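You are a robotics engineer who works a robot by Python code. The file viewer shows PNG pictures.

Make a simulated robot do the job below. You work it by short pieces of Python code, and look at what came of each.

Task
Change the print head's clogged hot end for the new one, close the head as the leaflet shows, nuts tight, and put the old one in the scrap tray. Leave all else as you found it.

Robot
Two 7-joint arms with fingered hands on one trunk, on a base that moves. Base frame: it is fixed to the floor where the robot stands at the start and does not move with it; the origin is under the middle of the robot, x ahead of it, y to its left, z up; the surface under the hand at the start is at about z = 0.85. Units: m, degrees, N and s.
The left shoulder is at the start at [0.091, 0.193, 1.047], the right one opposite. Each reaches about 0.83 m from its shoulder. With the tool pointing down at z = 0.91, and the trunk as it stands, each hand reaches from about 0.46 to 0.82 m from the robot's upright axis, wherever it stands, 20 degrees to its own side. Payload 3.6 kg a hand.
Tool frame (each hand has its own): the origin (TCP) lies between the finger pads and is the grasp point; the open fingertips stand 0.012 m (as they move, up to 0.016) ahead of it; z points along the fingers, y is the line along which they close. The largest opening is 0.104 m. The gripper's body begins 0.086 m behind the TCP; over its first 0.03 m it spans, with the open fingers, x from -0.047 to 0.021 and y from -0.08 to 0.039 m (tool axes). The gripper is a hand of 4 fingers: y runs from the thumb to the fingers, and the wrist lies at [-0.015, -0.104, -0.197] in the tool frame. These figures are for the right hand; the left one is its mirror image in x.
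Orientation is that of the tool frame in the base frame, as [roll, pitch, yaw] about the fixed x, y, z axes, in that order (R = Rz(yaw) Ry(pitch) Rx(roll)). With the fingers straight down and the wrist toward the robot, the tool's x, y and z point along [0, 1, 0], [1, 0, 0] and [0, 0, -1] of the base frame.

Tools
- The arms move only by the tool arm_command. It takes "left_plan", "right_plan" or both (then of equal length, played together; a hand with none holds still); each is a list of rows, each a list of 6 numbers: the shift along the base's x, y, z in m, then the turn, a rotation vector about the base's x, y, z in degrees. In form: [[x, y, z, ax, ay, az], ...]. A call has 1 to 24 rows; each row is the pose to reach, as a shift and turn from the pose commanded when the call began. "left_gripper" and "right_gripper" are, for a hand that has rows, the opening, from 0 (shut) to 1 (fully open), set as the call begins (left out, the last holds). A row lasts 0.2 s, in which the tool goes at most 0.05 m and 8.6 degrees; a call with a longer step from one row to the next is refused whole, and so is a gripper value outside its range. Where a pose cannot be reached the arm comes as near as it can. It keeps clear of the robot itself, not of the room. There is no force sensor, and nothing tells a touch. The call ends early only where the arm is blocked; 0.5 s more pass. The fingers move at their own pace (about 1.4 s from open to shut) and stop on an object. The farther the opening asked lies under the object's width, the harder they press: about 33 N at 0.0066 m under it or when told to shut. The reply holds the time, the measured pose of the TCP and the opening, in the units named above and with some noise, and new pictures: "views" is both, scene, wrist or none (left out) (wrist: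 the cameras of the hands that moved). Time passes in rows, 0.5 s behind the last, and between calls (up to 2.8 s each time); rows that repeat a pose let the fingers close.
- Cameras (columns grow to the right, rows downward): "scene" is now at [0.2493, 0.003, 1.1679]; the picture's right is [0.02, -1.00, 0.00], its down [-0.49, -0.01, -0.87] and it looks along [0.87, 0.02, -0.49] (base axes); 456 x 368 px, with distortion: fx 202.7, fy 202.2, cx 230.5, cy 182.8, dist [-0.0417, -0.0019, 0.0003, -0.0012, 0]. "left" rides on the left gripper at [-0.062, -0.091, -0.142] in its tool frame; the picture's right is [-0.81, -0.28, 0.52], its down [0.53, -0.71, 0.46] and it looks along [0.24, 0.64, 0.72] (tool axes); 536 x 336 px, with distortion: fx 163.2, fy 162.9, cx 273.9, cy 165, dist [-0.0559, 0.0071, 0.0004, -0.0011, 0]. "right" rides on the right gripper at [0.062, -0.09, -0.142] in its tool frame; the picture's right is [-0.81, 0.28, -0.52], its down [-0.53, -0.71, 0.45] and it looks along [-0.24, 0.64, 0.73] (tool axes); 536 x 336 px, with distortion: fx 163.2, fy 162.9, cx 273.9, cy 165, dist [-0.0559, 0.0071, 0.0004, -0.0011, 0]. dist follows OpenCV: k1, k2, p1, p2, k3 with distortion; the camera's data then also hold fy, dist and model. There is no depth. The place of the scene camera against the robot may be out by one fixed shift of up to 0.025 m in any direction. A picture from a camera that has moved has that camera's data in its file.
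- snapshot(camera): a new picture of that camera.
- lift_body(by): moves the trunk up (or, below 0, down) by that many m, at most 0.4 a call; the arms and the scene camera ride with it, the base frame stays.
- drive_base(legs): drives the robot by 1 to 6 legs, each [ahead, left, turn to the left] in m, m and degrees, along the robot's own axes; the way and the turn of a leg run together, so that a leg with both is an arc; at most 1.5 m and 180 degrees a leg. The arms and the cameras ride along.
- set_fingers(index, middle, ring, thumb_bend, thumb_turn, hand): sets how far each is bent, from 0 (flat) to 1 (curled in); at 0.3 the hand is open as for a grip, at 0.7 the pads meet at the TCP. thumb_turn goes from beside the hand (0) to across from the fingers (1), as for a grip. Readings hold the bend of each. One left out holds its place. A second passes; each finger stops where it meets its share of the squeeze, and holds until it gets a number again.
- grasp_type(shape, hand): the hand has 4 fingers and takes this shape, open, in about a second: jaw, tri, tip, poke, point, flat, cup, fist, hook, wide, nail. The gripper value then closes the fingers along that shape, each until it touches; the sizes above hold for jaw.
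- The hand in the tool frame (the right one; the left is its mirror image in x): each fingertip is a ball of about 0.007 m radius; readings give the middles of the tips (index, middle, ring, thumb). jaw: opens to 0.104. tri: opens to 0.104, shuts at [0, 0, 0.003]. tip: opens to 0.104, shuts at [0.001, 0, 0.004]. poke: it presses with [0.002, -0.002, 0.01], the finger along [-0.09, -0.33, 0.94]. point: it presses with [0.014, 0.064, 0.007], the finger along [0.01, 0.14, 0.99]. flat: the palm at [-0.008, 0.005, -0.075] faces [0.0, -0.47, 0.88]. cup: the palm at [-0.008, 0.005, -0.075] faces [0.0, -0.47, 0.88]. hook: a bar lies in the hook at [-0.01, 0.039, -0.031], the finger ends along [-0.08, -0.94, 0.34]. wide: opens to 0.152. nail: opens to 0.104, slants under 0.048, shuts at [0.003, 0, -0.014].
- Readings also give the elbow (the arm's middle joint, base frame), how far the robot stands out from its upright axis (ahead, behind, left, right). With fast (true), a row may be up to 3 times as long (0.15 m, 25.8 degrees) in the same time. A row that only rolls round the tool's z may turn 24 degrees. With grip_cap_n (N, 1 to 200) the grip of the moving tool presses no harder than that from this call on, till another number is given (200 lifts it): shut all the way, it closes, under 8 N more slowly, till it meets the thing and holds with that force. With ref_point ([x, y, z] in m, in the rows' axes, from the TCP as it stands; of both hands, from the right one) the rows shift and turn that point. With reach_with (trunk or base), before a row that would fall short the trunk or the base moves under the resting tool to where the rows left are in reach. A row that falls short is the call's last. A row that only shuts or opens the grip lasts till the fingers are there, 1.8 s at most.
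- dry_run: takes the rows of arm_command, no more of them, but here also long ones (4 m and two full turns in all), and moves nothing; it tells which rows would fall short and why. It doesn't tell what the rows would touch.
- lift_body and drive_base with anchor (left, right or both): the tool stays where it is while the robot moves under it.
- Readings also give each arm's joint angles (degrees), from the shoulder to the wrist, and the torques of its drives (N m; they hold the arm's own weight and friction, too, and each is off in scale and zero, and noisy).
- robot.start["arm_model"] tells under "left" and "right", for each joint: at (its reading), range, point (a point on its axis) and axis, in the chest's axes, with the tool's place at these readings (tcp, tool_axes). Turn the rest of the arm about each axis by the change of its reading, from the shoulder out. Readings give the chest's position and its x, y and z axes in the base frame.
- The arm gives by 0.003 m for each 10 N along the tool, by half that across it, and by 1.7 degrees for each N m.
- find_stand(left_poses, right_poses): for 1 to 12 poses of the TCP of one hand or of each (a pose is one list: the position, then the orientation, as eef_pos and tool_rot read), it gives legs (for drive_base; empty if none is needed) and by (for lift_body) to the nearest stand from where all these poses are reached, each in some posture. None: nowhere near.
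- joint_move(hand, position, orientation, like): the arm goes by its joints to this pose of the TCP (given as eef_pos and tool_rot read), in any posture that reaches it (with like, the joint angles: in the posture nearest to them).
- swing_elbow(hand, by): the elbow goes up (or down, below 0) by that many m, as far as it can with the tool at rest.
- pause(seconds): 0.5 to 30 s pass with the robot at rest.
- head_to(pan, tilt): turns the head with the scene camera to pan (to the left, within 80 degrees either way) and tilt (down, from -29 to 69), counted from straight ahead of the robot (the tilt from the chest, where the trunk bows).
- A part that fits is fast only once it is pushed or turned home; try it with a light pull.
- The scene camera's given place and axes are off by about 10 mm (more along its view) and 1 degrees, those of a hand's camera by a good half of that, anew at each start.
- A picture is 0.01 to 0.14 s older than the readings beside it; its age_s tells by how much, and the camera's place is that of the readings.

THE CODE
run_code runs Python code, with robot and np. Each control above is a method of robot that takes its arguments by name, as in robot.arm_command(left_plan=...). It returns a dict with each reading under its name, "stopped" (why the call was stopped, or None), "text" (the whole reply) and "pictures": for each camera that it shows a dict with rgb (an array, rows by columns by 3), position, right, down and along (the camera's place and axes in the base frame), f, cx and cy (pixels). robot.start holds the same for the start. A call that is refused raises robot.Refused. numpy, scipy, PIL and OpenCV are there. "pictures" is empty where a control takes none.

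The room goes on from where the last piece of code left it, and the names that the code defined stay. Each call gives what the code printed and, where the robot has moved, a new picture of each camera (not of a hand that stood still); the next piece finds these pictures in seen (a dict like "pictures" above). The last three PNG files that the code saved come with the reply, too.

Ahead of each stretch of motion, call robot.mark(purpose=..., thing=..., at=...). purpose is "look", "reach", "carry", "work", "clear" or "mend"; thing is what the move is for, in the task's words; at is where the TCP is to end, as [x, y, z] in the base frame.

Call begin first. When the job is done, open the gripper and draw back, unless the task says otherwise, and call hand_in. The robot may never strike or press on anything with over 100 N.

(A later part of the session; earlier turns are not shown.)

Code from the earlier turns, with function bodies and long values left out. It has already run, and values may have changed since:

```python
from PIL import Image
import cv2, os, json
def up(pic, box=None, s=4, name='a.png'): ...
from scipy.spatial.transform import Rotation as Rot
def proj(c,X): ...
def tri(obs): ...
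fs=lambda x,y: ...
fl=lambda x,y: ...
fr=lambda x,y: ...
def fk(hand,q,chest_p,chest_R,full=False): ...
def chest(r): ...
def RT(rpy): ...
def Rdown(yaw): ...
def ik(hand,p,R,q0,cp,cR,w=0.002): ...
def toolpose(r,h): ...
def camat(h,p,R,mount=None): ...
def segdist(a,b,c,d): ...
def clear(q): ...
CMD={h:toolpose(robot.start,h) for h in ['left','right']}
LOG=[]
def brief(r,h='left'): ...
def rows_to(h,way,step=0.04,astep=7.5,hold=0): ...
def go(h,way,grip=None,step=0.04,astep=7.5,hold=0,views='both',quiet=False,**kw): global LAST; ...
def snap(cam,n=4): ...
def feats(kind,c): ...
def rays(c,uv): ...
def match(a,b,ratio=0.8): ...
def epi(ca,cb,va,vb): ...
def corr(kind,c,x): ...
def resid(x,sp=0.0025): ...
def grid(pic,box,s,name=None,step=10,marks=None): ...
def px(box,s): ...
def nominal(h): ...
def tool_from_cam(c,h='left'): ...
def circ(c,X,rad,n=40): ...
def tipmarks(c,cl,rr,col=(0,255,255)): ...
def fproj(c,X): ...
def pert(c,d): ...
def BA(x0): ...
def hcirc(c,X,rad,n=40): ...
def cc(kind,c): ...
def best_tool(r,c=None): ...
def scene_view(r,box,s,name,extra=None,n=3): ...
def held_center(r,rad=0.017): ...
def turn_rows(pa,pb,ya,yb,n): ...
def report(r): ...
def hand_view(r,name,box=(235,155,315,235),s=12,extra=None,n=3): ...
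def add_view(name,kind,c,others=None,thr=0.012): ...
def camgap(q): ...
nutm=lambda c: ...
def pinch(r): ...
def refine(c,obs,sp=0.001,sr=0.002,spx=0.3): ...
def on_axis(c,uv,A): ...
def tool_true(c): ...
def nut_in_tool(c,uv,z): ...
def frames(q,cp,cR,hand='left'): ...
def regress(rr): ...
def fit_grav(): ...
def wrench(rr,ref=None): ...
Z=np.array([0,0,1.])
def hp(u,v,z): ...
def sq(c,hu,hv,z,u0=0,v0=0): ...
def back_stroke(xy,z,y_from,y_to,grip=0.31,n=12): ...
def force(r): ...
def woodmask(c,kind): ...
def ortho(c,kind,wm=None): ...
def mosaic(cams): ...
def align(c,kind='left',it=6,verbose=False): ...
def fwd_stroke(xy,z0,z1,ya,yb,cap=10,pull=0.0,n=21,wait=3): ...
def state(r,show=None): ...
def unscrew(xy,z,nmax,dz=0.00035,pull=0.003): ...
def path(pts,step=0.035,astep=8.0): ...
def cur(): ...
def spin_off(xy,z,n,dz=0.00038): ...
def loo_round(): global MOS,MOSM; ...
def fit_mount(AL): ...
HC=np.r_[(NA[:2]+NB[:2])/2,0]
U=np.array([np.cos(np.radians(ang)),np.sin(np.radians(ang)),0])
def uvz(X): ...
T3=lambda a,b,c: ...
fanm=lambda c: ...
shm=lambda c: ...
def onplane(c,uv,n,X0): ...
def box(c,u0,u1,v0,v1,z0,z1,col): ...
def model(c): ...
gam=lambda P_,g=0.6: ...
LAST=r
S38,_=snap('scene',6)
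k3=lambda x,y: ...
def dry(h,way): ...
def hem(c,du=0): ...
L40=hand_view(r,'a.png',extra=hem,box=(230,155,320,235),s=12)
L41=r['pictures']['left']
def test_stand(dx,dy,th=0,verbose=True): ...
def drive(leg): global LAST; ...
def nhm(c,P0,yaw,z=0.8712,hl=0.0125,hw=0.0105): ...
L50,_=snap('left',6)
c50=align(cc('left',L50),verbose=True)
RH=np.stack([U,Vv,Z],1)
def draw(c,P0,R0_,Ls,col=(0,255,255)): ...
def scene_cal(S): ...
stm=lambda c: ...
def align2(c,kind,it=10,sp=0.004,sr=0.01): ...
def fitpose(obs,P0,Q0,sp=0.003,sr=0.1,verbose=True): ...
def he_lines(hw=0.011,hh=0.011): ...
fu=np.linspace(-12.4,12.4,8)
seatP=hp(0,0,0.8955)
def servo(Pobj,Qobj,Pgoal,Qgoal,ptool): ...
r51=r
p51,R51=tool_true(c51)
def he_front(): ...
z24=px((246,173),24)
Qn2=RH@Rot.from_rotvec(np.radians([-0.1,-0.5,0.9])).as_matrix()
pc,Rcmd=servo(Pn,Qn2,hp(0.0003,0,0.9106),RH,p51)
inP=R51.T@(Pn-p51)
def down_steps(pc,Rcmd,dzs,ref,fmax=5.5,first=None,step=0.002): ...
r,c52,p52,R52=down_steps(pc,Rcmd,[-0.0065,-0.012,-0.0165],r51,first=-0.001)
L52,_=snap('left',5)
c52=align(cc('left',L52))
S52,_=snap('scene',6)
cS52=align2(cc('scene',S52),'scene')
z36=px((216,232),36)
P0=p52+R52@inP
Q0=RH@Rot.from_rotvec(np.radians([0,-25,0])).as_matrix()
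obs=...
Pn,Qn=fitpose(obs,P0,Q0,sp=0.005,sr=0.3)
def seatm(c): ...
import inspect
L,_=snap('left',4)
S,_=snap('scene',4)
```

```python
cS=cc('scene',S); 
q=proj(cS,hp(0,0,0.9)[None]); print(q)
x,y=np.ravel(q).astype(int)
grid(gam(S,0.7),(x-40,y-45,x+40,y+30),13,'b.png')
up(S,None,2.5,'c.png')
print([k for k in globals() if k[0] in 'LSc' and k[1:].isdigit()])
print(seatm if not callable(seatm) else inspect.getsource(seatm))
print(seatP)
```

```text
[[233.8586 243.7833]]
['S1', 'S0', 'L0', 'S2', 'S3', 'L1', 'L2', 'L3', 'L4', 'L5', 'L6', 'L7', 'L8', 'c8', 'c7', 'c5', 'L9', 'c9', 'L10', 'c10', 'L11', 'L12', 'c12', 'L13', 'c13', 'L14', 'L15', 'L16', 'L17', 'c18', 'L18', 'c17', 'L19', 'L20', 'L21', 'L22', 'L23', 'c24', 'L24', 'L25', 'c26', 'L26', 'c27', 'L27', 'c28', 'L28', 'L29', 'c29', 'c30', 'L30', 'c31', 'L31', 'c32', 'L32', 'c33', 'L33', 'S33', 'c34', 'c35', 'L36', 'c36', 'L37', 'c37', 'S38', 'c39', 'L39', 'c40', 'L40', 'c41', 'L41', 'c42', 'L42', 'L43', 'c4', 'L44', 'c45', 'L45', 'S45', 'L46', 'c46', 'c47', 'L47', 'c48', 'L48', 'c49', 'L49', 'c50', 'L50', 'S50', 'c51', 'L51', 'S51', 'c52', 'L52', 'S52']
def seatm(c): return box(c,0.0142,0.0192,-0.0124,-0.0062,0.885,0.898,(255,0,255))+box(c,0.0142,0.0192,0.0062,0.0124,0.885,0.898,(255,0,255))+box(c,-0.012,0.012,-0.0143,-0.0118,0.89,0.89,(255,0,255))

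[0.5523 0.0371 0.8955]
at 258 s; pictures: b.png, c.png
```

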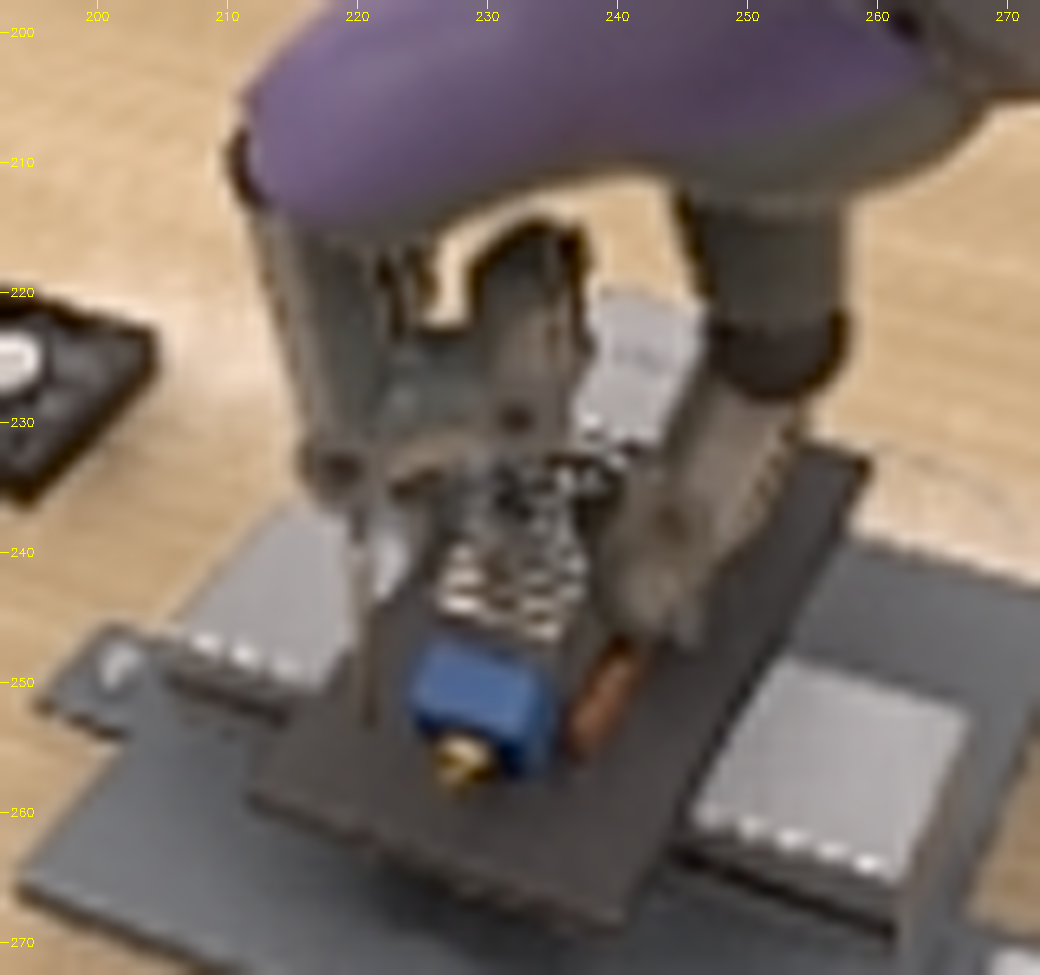

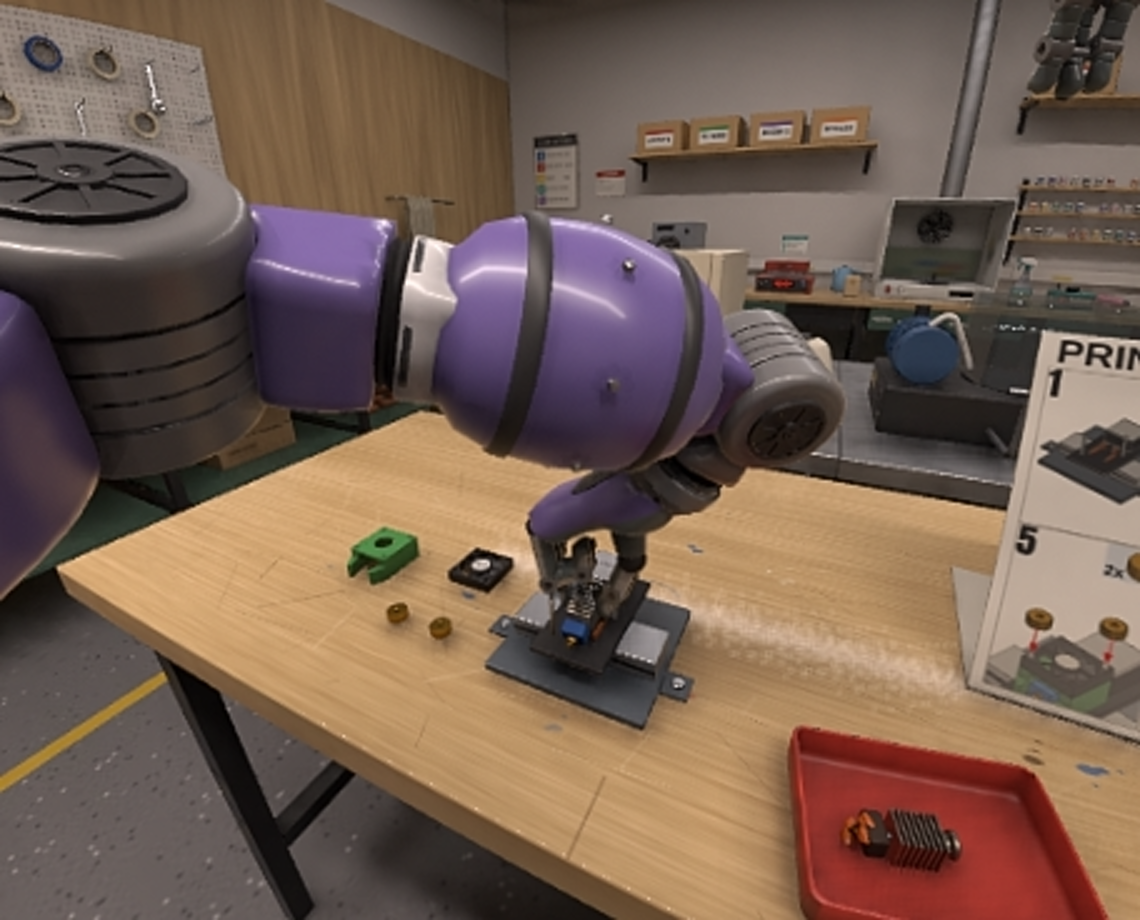

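```python
def tile(names,box=(225,140,325,230),s=5,g=0.7,out='a.png',n=3):
    ims=[]
    for k in names:
        im=grid(gam(globals()[k],g),box,s); cv2.putText(im,k,(30,60),0,0.8,(0,255,0),2); ims.append(im)
    while len(ims)%n: ims.append(np.zeros_like(ims[0]))
    Image.fromarray(np.vstack([np.hstack(ims[i:i+n]) for i in range(0,len(ims),n)])).save(out)
tile(['L32','L33','L37','L39','L40','L41'],out='a.png')
tile(['L42','L46','L47','L49','L50','L51'],out='b.png')
for k in [32,33,37,39,40,41,42,46,47,49,50,51,52]:
    p,R=tool_true(globals()['c%d'%k]); print(k,uvz(p),np.degrees(np.arctan2(R[1,0],R[0,0])).round(1))
```

```text
32 [  1.    1.4 962.6] 160.0
33 [ 31.4 261.1 872.4] 160.0
37 [ 12.2 123.7 930.3] 135.1
39 [  1.   -0.4 940.4] 159.7
40 [  2.5   1.4 905.6] 159.6
41 [  2.3   1.2 905.8] 159.7
42 [  2.6   1.9 922.3] 159.6
46 [335.3   3.8 928.4] 73.0
47 [330.6   3.6 868.9] 73.1
49 [314.    5.3 955. ] 73.1
50 [  0.4   0.4 936.1] 159.7
51 [  2.6  -0.8 919.4] 164.2
52 [  0.9   1.1 910.6] 163.2
at 258 s; pictures: a.png, b.png
```

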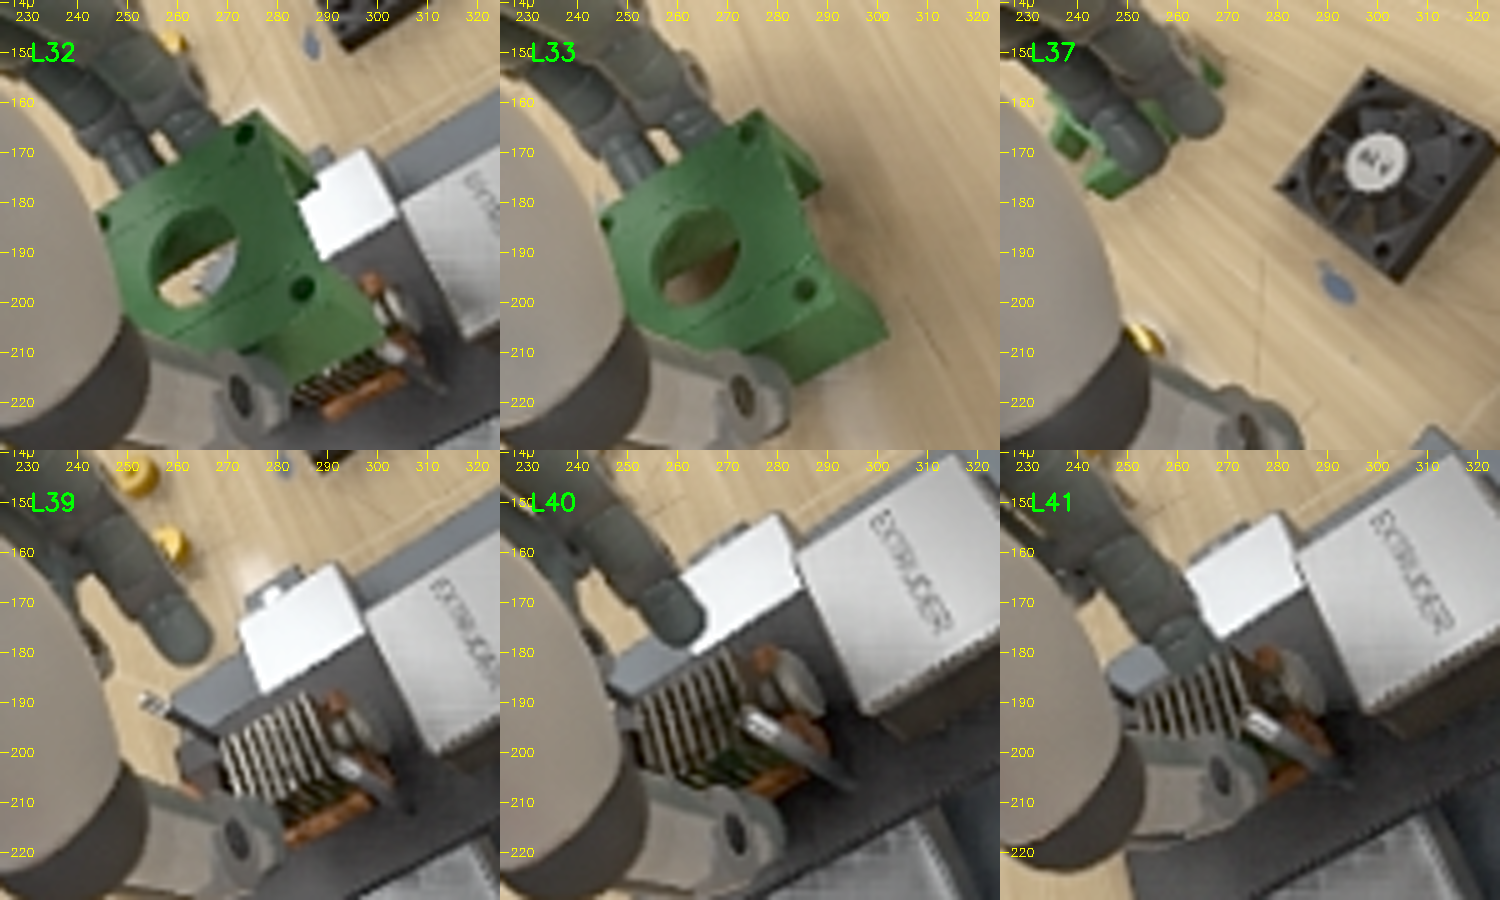

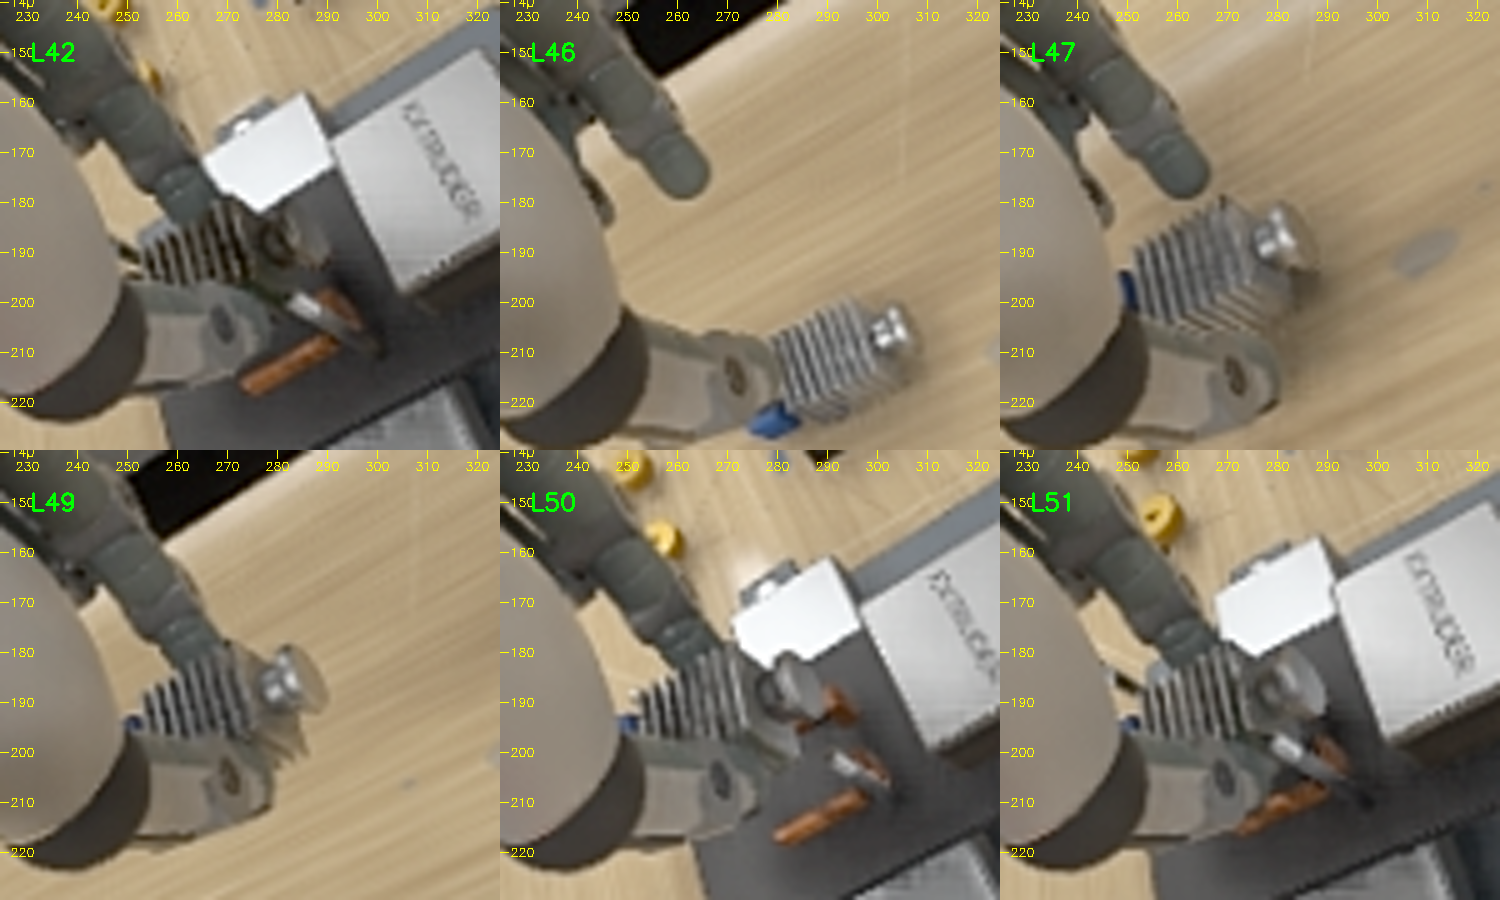

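```python
print(len(LOG))
def find_r(c):
    best=None
    for i,(k,pic,r) in enumerate(LOG):
        if k!='left': continue
        d=np.linalg.norm(cc('left',pic)['position']-c['position'])
        if best is None or d<best[0]: best=(d,i,r)
    return best
for i,(k,pic,r) in enumerate(LOG):
    if k=='left' and r['clock']>195:
        c=align(cc('left',pic)) if r['clock']<215 or r['clock']>243 else None
        if c is None: continue
        p,R=tool_true(c); T=np.array(r['left_fingertips'])[[0,3]]
        print(i,round(r['clock'],1),uvz(p),'idx',uvz(p+R@T[0]),'th',uvz(p+R@T[1]),'F',(RH.T@wrench(r)[:3]).round(1),r['left_grip_width'])
cL=align(cc('left',L)); 
mk=draw(cL,Pn,Qn,he_lines())+seatm(cL)
grid(gam(L,0.7),(240,165,305,220),16,'a.png',marks=mk)
cS=align2(cc('scene',S),'scene')
grid(gam(S,0.7),(212,222,255,265),22,'b.png',marks=draw(cS,Pn,Qn,he_front())+seatm(cS))
```

```text
165
106 196.0 [ 21.6 -19.3 940.7] idx [ 18.   -6.6 936.3] th [ 30.  -32.9 937.7] F [-0.3 -0.3  0.6] 0.0139
108 199.5 [-34.9 179.7 863. ] idx [-23.1 185.7 859.5] th [-48.7 172.  860. ] F [-1.6  0.   2.5] 0.0119
110 201.8 [-33.7 166.8 904.7] idx [-11.7 177.4 900.4] th [-55.4 156.4 901.4] F [-0.  -0.1 -0.1] 0.0313
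112 204.9 [ -0.6  -0.7 922.7] idx [ 39.7  -9.6 919.2] th [-40.5  -0.5 919.8] F [ 0.4 -0.  -0.7] 0.0657
114 206.9 [  0.6  -0.2 922.7] idx [ 29.2  -9.9 919. ] th [-31.8  -0.9 919.4] F [ 0.6 -0.1 -0.6] 0.044
116 208.6 [  1.1   0.  945.4] idx [ 29.7  -9.6 941.7] th [-31.3  -0.7 942.1] F [ 0.4 -0.1 -0.5] 0.0438
118 210.8 [ 60.6 150.3 861.9] idx [ 89.2 140.6 858.3] th [ 28.2 149.6 858.7] F [-0.5  0.2  2.4] 0.0438
120 212.9 [ 61.3 149.7 889.2] idx [100.8 140.3 885.9] th [ 22.3 149.9 886.1] F [-0.2  0.1  0.3] 0.0641
150 243.2 [192.3   7.2 929.4] idx [217.7   8.5 925.2] th [166.2   5.5 926.7] F [-1.1 -0.3  0.5] 0.0378
152 246.0 [330.6   3.6 868.9] idx [356.    4.9 864.7] th [304.5   1.8 866.2] F [-0.3  0.2  0.1] 0.0378
154 248.3 [330.1   4.2 868.8] idx [344.6   2.5 864.9] th [311.7   3.2 866.3] F [-0.2 -0.1 -0.4] 0.0166
156 249.6 [314.    5.3 955. ] idx [328.5   3.6 951.1] th [295.7   2.6 951.5] F [ 0.5  0.1 -0.6] 0.016
158 254.5 [  0.4   0.4 936.1] idx [  3.   13.9 931. ] th [  0.3 -16.  933.3] F [ 0.3  0.3 -0.3] 0.0139
160 255.6 [  2.6  -0.8 919.4] idx [  4.2  13.  914.9] th [  4.4 -17.1 914.9] F [-0.2 -0.7  0.8] 0.0139
162 256.7 [  1.4   0.7 914.4] idx [  3.2  14.5 909.9] th [  4.4 -16.2 910.5] F [-1.9 -0.7  5.9] 0.0142
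164 257.5 [  0.9   1.  910.6] idx [  2.2  15.3 907.6] th [  2.5 -15.5 907. ] F [-3.4  0.8  6.8] 0.015
align [ 0.04  0.01  0.14  0.    0.27 -0.06] sd [0.14 0.2  0.25 0.33 0.55 0.29] ncc 0.46 64680
at 258 s; pictures: a.png, b.png
```

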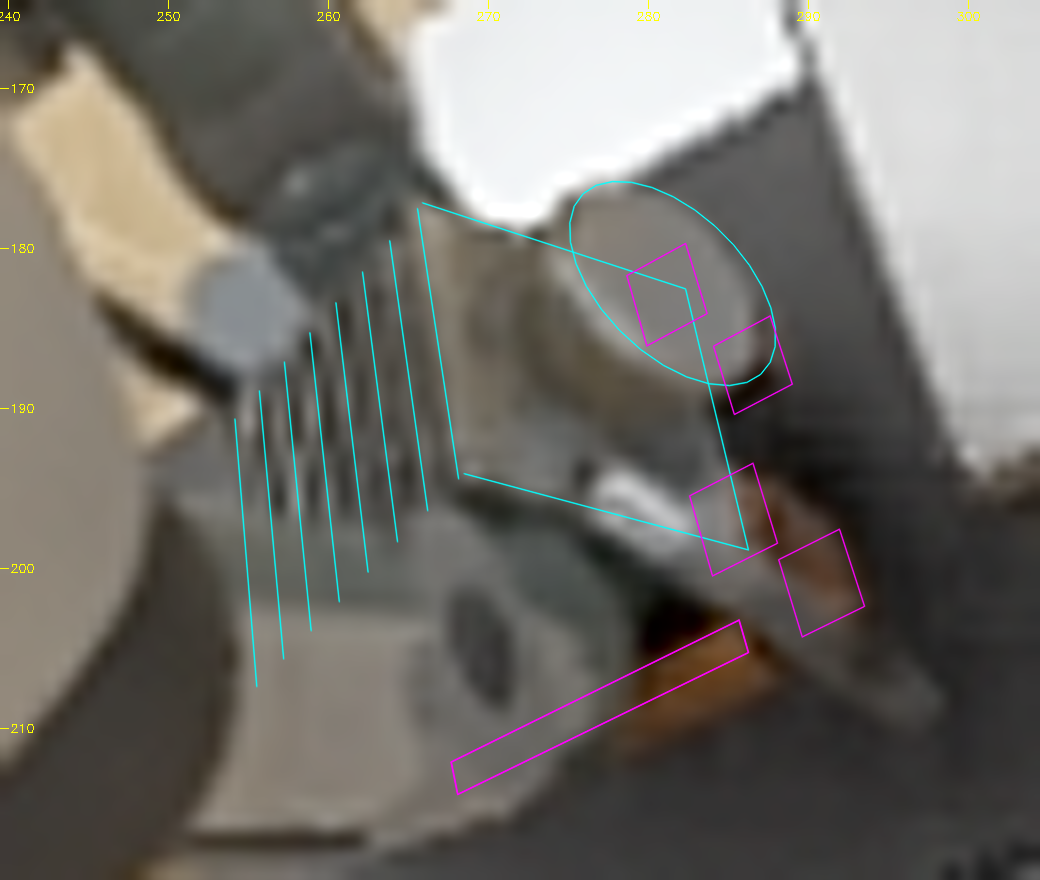

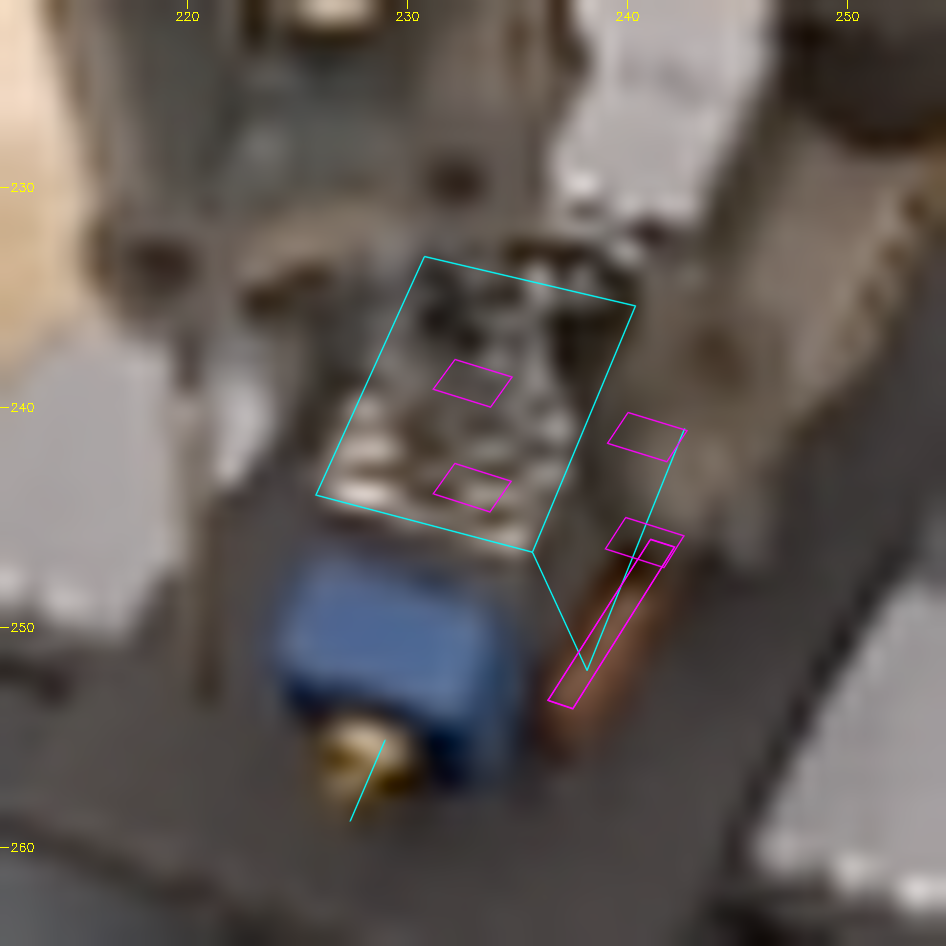

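```python
for i,(k,pic,r) in enumerate(LOG):
    if k=='left' and 215<r['clock']<243:
        c=align(cc('left',pic))
        p,R=tool_true(c); T=np.array(r['left_fingertips'])[[0,3]]
        print(i,round(r['clock'],1),uvz(p),'idx',uvz(p+R@T[0]),'th',uvz(p+R@T[1]),'F',(RH.T@wrench(r)[:3]).round(1),r['left_grip_width'],r['left_shape'],np.round(r['left_bend'],3) if not isinstance(r['left_bend'],dict) else r['left_bend'])
for i in [154,156,158,160,162,164]:
    r=LOG[i][2]; print(i,r['left_fingertips'],r['left_bend'])
# bare seat pictures
tile(['L43','L44','L45'],box=(200,120,400,300),s=3,out='a.png')
for k in ['S45','S50','S51','S38']:
    c=cc('scene',globals()[k]); print(k,proj(c,hp(0,0,0.9)[None]))
ims=[grid(gam(globals()[k],0.7),(210,215,260,265),10) for k in ['S38','S50','S51']]
Image.fromarray(np.hstack(ims)).save('b.png')
```

```text
122 216.6 [  0.9  -0.4 906.5] idx [ 10.1  39.1 902.9] th [  0.9 -40.7 904. ] F [-0.2 -0.   0. ] 0.0652 tri [0.45 0.45 0.95 0.45 0.99]
124 218.9 [  0.5   0.5 906.3] idx [  8.5  28.8 901.9] th [  1.  -31.  902.9] F [-0.   0.7 -0.2] 0.0445 tri [0.53 0.53 1.   0.52 1.  ]
126 221.7 [  1.    1.4 962.6] idx [  9.   29.7 958.2] th [  1.4 -30.2 959.3] F [ 0.3 -0.2 -0.3] 0.0444 tri [0.53 0.54 1.   0.52 1.  ]
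128 224.2 [ 31.4 261.1 872.4] idx [ 40.3 289.4 868. ] th [ 32.1 229.3 870. ] F [-0.4  0.1 -0.7] 0.0444 tri [0.54 0.54 1.   0.53 1.  ]
130 224.8 [ 31.5 260.8 871.3] idx [ 40.4 289.1 867.1] th [ 32.2 229.  868.9] F [-0.8 -0.5  2.8] 0.0444 tri [0.54 0.54 1.   0.53 1.  ]
132 225.4 [ 31.6 260.8 870.9] idx [ 40.4 289.1 866.7] th [ 32.3 229.  868.5] F [-1.5 -0.9  8.1] 0.0445 tri [0.54 0.54 1.   0.53 1.  ]
134 226.7 [ 31.2 260.8 903.7] idx [ 39.9 299.4 899.7] th [ 30.8 219.6 900.2] F [-0.1 -0.2  0.4] 0.0631 tri [0.45 0.46 0.97 0.46 0.99]
136 228.2 [ 12.2 123.7 930.3] idx [ 36.4 155.1 926.5] th [ -5.5  86.7 926.6] F [ 0.2  0.4 -0.4] 0.0637 tri [0.45 0.46 0.95 0.45 0.99]
138 230.6 [  1.   -0.4 940.4] idx [  0.6  20.  937.1] th [  1.  -29.2 936.8] F [-0.2 -0.2  0.3] 0.0385 tip [0.6  0.93 0.96 0.53 1.  ]
140 231.8 [  2.5   1.4 905.6] idx [  2.7  28.7 902. ] th [  2.3 -27.  903. ] F [-0.4 -0.1  0.7] 0.0394 tip [0.54 0.93 0.95 0.55 1.  ]
142 234.2 [  2.3   1.2 905.8] idx [  4.3  15.6 901.8] th [  1.6 -15.7 903.2] F [-2.7 -1.   0.5] 0.0149 tip [0.64 1.   1.   0.62 1.  ]
144 236.0 [  2.6   1.9 922.3] idx [  4.7  16.3 918.3] th [  4.3 -13.9 919.8] F [ 0.6  0.2 -1.5] 0.0149 tip [0.64 1.   1.   0.62 1.  ]
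146 239.5 [ -63.8 -242.   876.1] idx [ -49.3 -241.1  872.2] th [ -79.2 -247.5  872.9] F [-0.9  0.3  0.9] 0.0152 tip [0.64 1.   1.   0.63 1.  ]
148 240.9 [ -61.6 -239.7  924.6] idx [ -36.6 -234.9  920.4] th [ -87.2 -245.1  921.9] F [ 0.6 -0.2 -0.8] 0.0369 tip [0.55 0.94 0.96 0.56 1.  ]
154 [[-0.0025, 0.0144, 0.0039], [0.0077, -0.0027, -0.0564], [0.0247, -0.0045, -0.0645], [0.0, -0.0184, 0.0026]] [0.65, 1.0, 1.0, 0.62, 1.0]
156 [[-0.0025, 0.0144, 0.0039], [0.0085, -0.0023, -0.0588], [0.0248, -0.0039, -0.0663], [-0.0017, -0.0184, 0.0036]] [0.65, 1.0, 1.0, 0.62, 1.0]
158 [[-0.0026, 0.0135, 0.005], [0.0085, -0.0023, -0.0588], [0.0248, -0.0039, -0.0663], [0.0, -0.0164, 0.0028]] [0.63, 1.0, 1.0, 0.63, 1.0]
160 [[-0.0026, 0.0135, 0.005], [0.0085, -0.0023, -0.0588], [0.0248, -0.0039, -0.0663], [-0.0005, -0.0165, 0.0038]] [0.64, 1.0, 1.0, 0.63, 1.0]
162 [[-0.0026, 0.0135, 0.005], [0.0085, -0.0023, -0.0588], [0.0248, -0.0039, -0.0663], [-0.002, -0.0172, 0.0032]] [0.64, 1.0, 1.0, 0.63, 1.0]
164 [[-0.0021, 0.014, 0.0036], [0.0085, -0.0023, -0.0588], [0.0248, -0.0039, -0.0663], [-0.0006, -0.0167, 0.003]] [0.64, 1.0, 1.0, 0.63, 1.0]
S45 [[234.2137 244.7698]]
S50 [[233.7887 243.8726]]
S51 [[233.6983 243.8218]]
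S38 [[234.2215 245.5224]]
at 258 s; pictures: a.png, b.png
```

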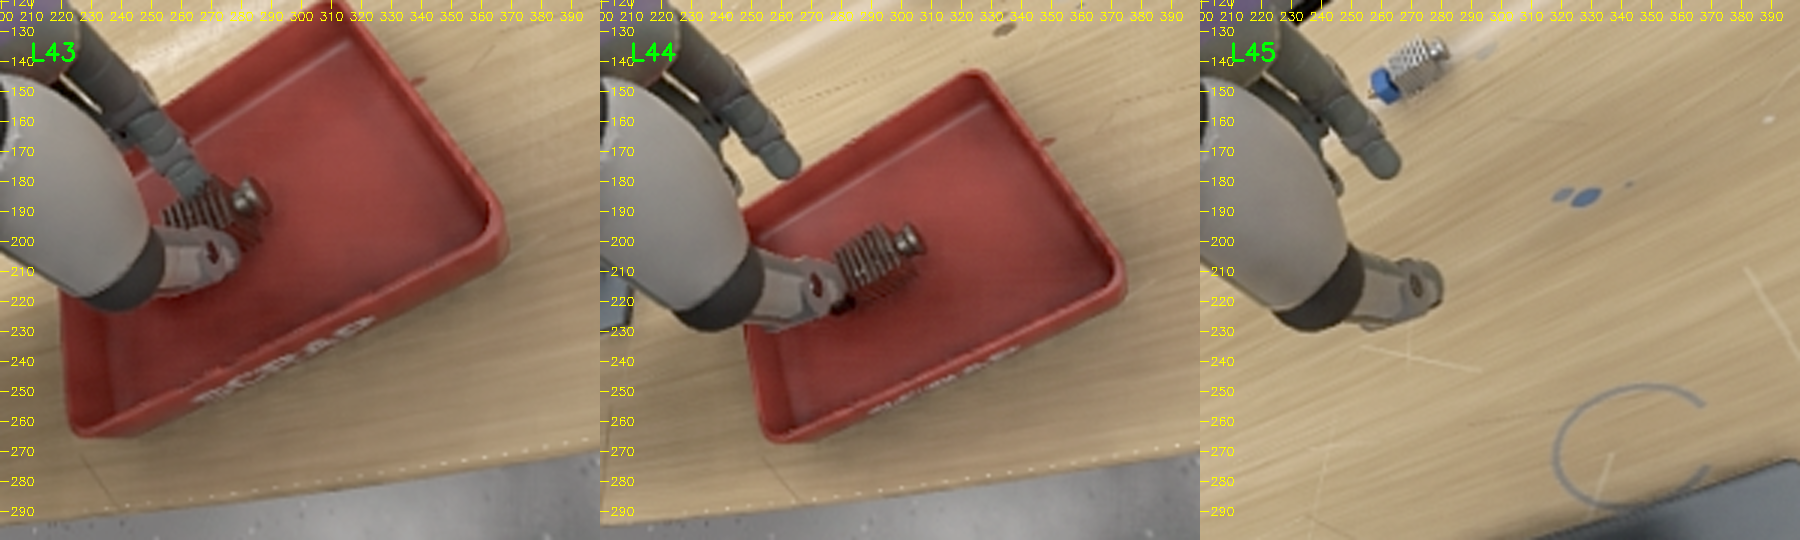

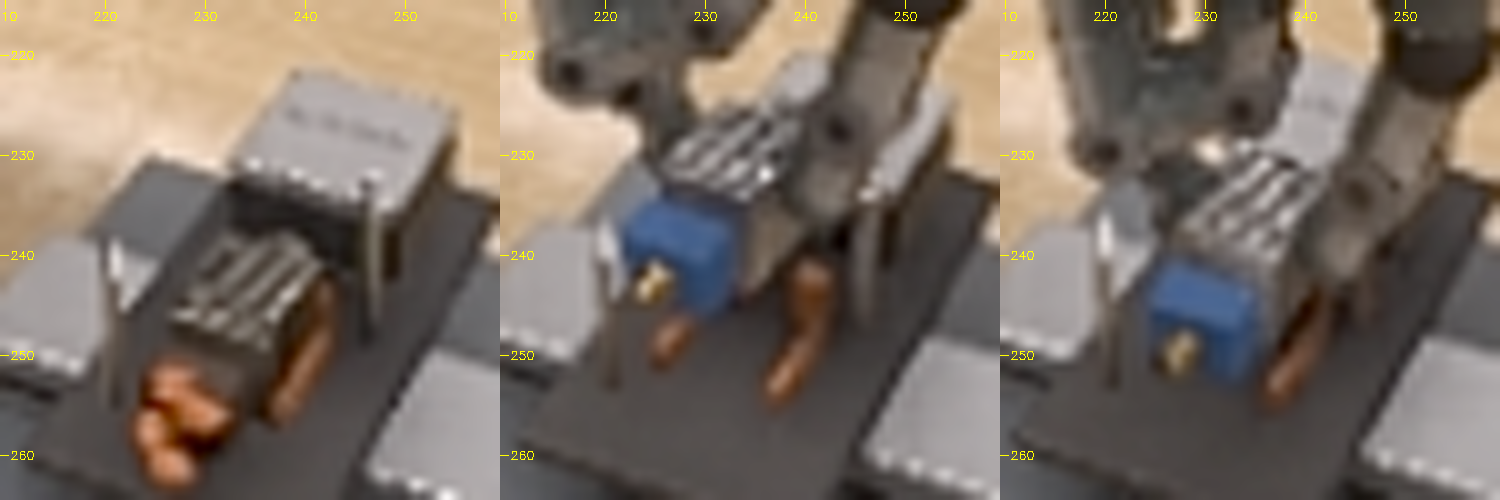

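```python
def rep(r):
    c=align(cc('left',r['pictures']['left'])); p,R=tool_true(c); T=np.array(r['left_fingertips'])[[0,3]]
    print('cmd',uvz(CMD['left'][0]),'tool',uvz(p),'idx',uvz(p+R@T[0]),'th',uvz(p+R@T[1]),'mid',uvz(p+R@T.mean(0)),'F',(RH.T@wrench(r)[:3]).round(1),'w',r['left_grip_width'])
    return c,p,R
p0,Rc0=CMD['left']; print(uvz(p0))
robot.mark(purpose='mend',thing='new hot end',at=[float(x) for x in p0-U*0.005+Z*0.0005])
r=go('left',[(p0+Z*0.0048-U*0.001,Rc0),(p0+Z*0.0048-U*0.005,Rc0),(p0+Z*0.0005-U*0.005,Rc0,0.0025)],quiet=True)
c53,p53,R53=rep(r)
L53,_=snap('left',4); S53,_=snap('scene',4)
grid(gam(L53,0.7),(240,165,305,220),16,'a.png',marks=seatm(c53))
grid(gam(S53,0.7),(212,222,255,265),22,'b.png')
```

```text
[  2.2   2.1 907.5]
cmd [ -2.8   2.1 908. ] tool [ -3.3   0.5 909.6] idx [ -1.9  14.9 905.2] th [  0.9 -15.7 905.8] mid [ -0.5  -0.4 905.5] F [ 0.6 -0.2  4.5] w 0.015
at 259 s; pictures: scene, left, a.png, b.png
```

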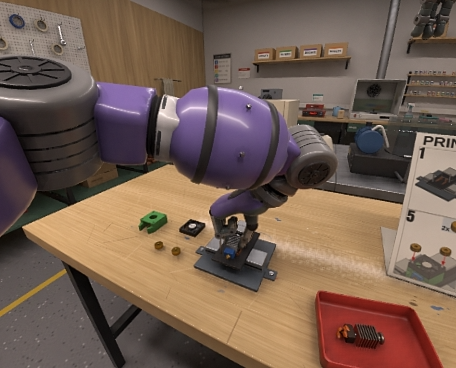

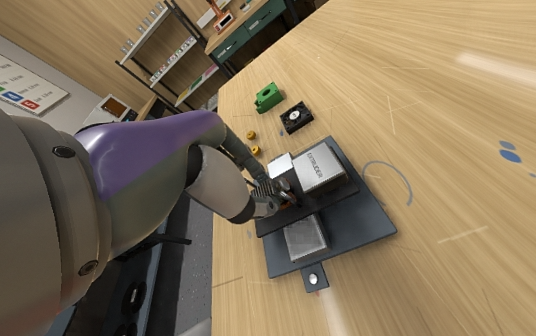

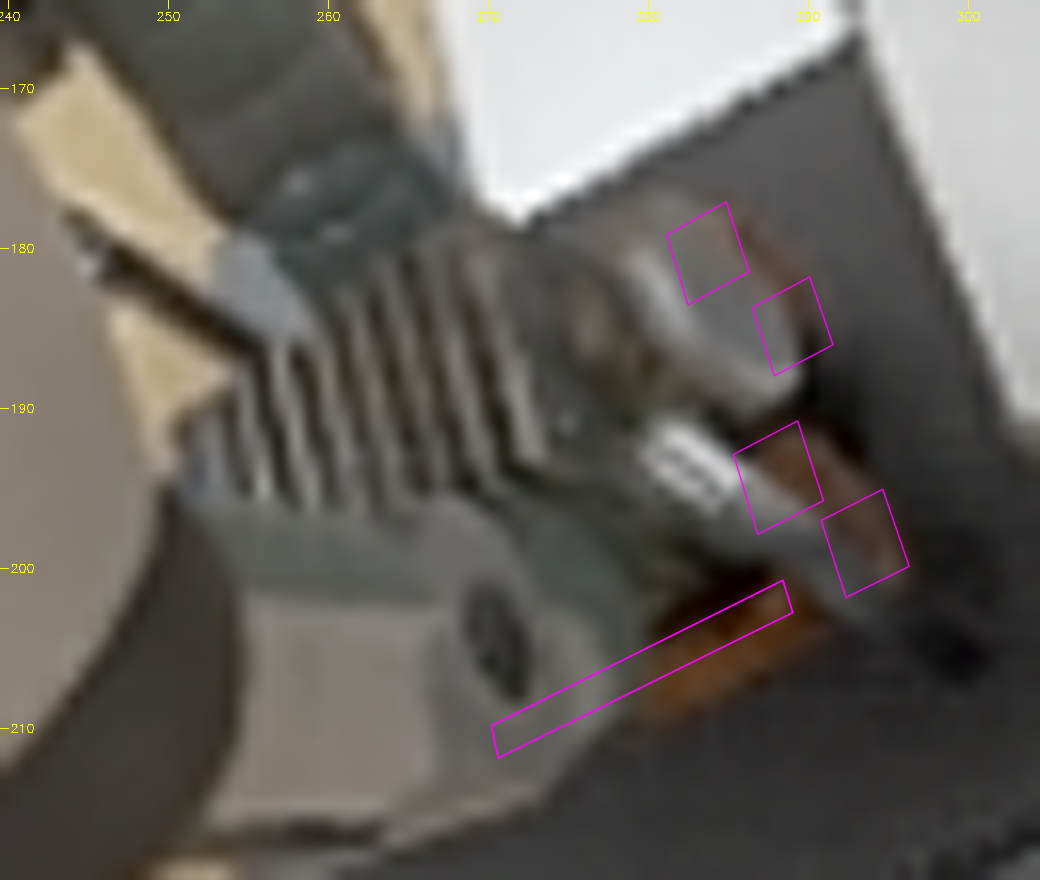

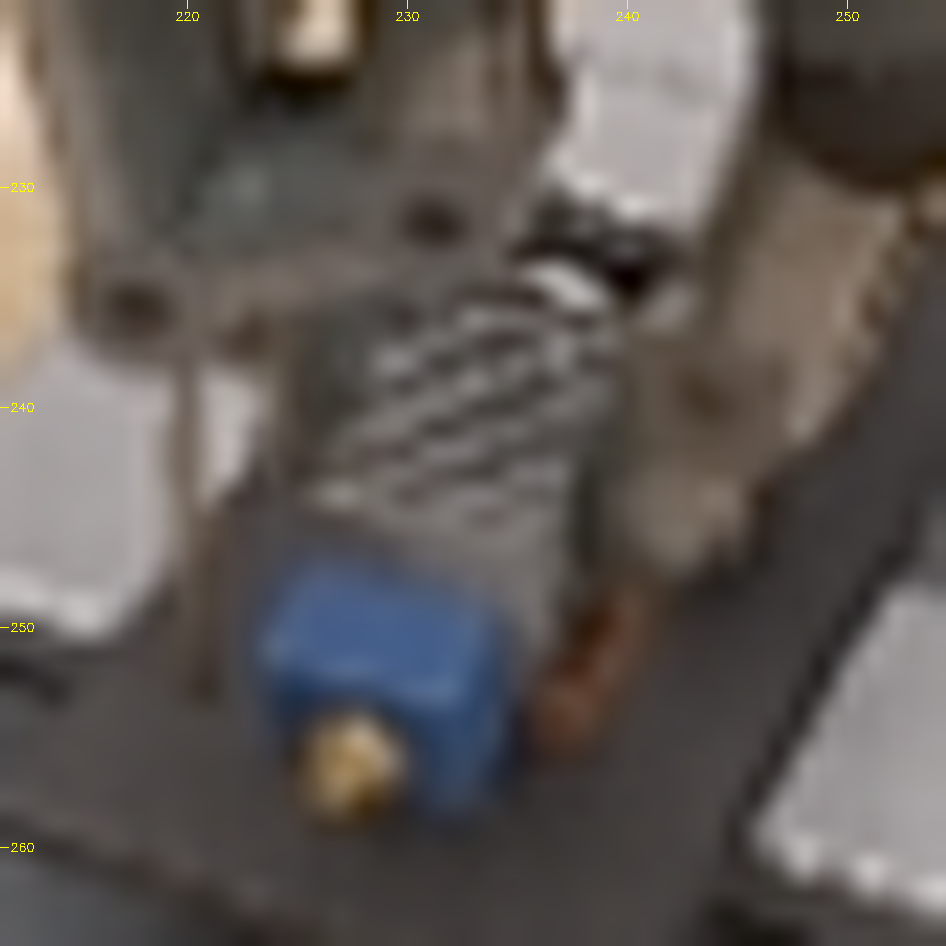

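```python
cS53=align2(cc('scene',S53),'scene'); c53=align(cc('left',L53))
f=px((240,165),16); g=px((212,222),22)
obs=[(c53,(12.4,11,11),f(463,232),0.6),(c53,(12.4,-11,11),f(540,465),0.6),(c53,(23.3,0,0),f(732,312),0.8),
     (cS53,(-37,0,0),g(345,778),0.4),(cS53,(-13,11,11),g(312,492),0.6),(cS53,(-13,-11,11),g(535,552),0.6)]
Pn,Qn=fitpose(obs,hp(-0.002,0,0.901),RH@Rot.from_rotvec([0,np.radians(-10),0]).as_matrix())
grid(gam(L53,0.7),(240,165,305,220),16,'a.png',marks=seatm(c53)+draw(c53,Pn,Qn,he_lines()))
grid(gam(S53,0.7),(212,222,255,265),22,'b.png',marks=draw(cS53,Pn,Qn,he_front())+seatm(cS53))
for nm,X in dict(finRB=(13,-11,-11),finLB=(13,11,-11),flR=(19.7,-6.2,-5.1),flL=(19.7,6.2,-5.1),flRb=(23.3,-6.2,-5.1),frontR=(-13,-11,-11),frontL=(-13,11,-11),nose=(-29,0,-8),neck=(16.5,0,0)).items(): print(nm,uvz(Pn+Qn@np.array(X)/1000))
```

```text
align [ 0.05 -0.01  0.15  0.04  0.31 -0.04] sd [0.14 0.2  0.25 0.33 0.56 0.29] ncc 0.46 64974
centre [ -4.5  -2.5 902.9] rot about u,v,z [-3.9 -1.6  5. ] sd [0.7 0.7 0.7 2.1 2.2 1.4] res [ 0.1 -1.7  0.4  0.5 -0.3  0.7 -0.6  1.7  0.2 -0.4  0.8 -1.5]
finRB [  9.7 -13.  893.1]
finLB [  7.8   8.9 891.5]
flR [ 15.8  -7.2 898.8]
flL [ 14.7   5.1 897.9]
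flRb [ 19.4  -6.9 898.9]
frontR [-16.2 -15.3 892.4]
frontL [-18.1   6.6 890.9]
nose [-33.2  -5.6 894.2]
neck [ 11.9  -1.  903.4]
at 259 s; pictures: a.png, b.png
```

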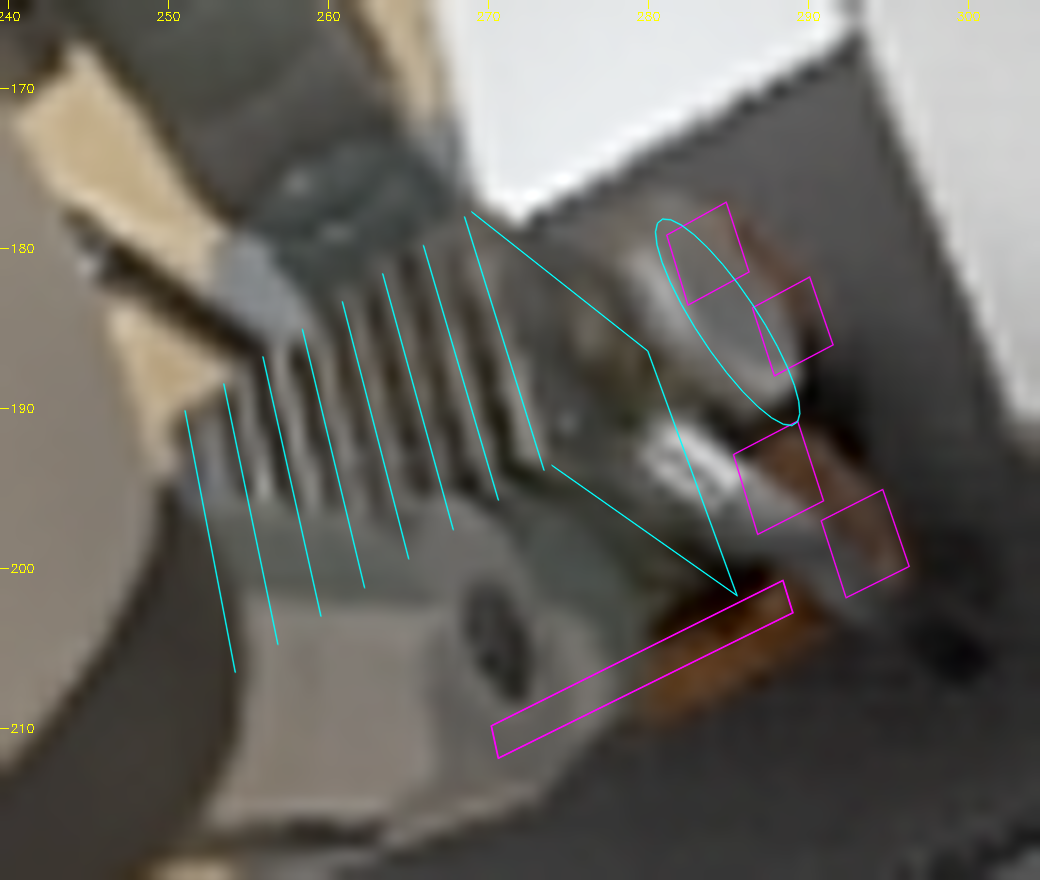

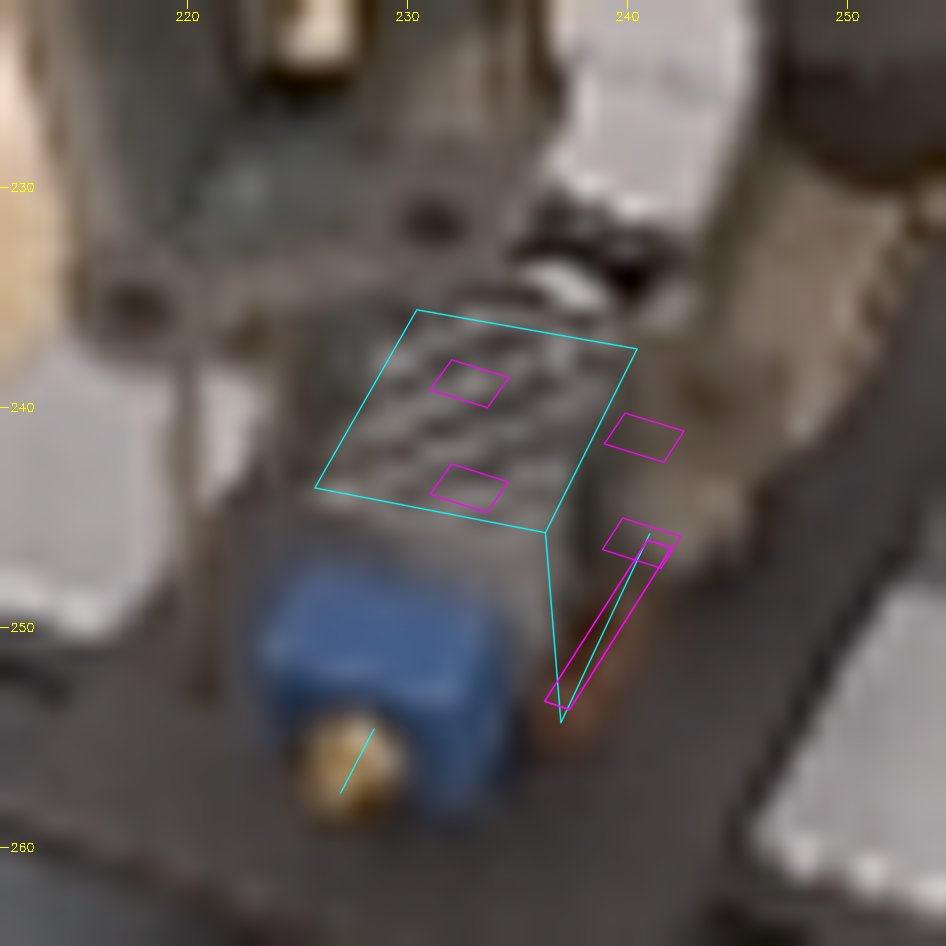

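```python
cS38=align2(cc('scene',S38),'scene')
P0=hp(0,0,0.8955)
a=grid(gam(S38,0.7),(217,230,250,265),22,marks=draw(cS38,P0,RH,he_front())+seatm(cS38))
b=grid(gam(S38,0.7),(217,230,250,265),22)
Image.fromarray(np.hstack([a,b])).save('a.png')
c=align(cc('left',L40))
a=grid(gam(L40,0.7),(245,170,300,215),14,marks=draw(c,P0,RH,he_lines())+seatm(c))
b=grid(gam(L40,0.7),(245,170,300,215),14)
Image.fromarray(np.hstack([a,b])).save('b.png')
a=grid(gam(L41,0.7),(245,170,300,215),14)
b=grid(gam(L53,0.7),(245,170,300,215),14)
Image.fromarray(np.hstack([a,b])).save('c.png')
```

```text
align [ 0.03 -0.02  0.09  0.04  0.18 -0.01] sd [0.15 0.2  0.26 0.33 0.58 0.29] ncc 0.48 62447
at 259 s; pictures: a.png, b.png, c.png
```

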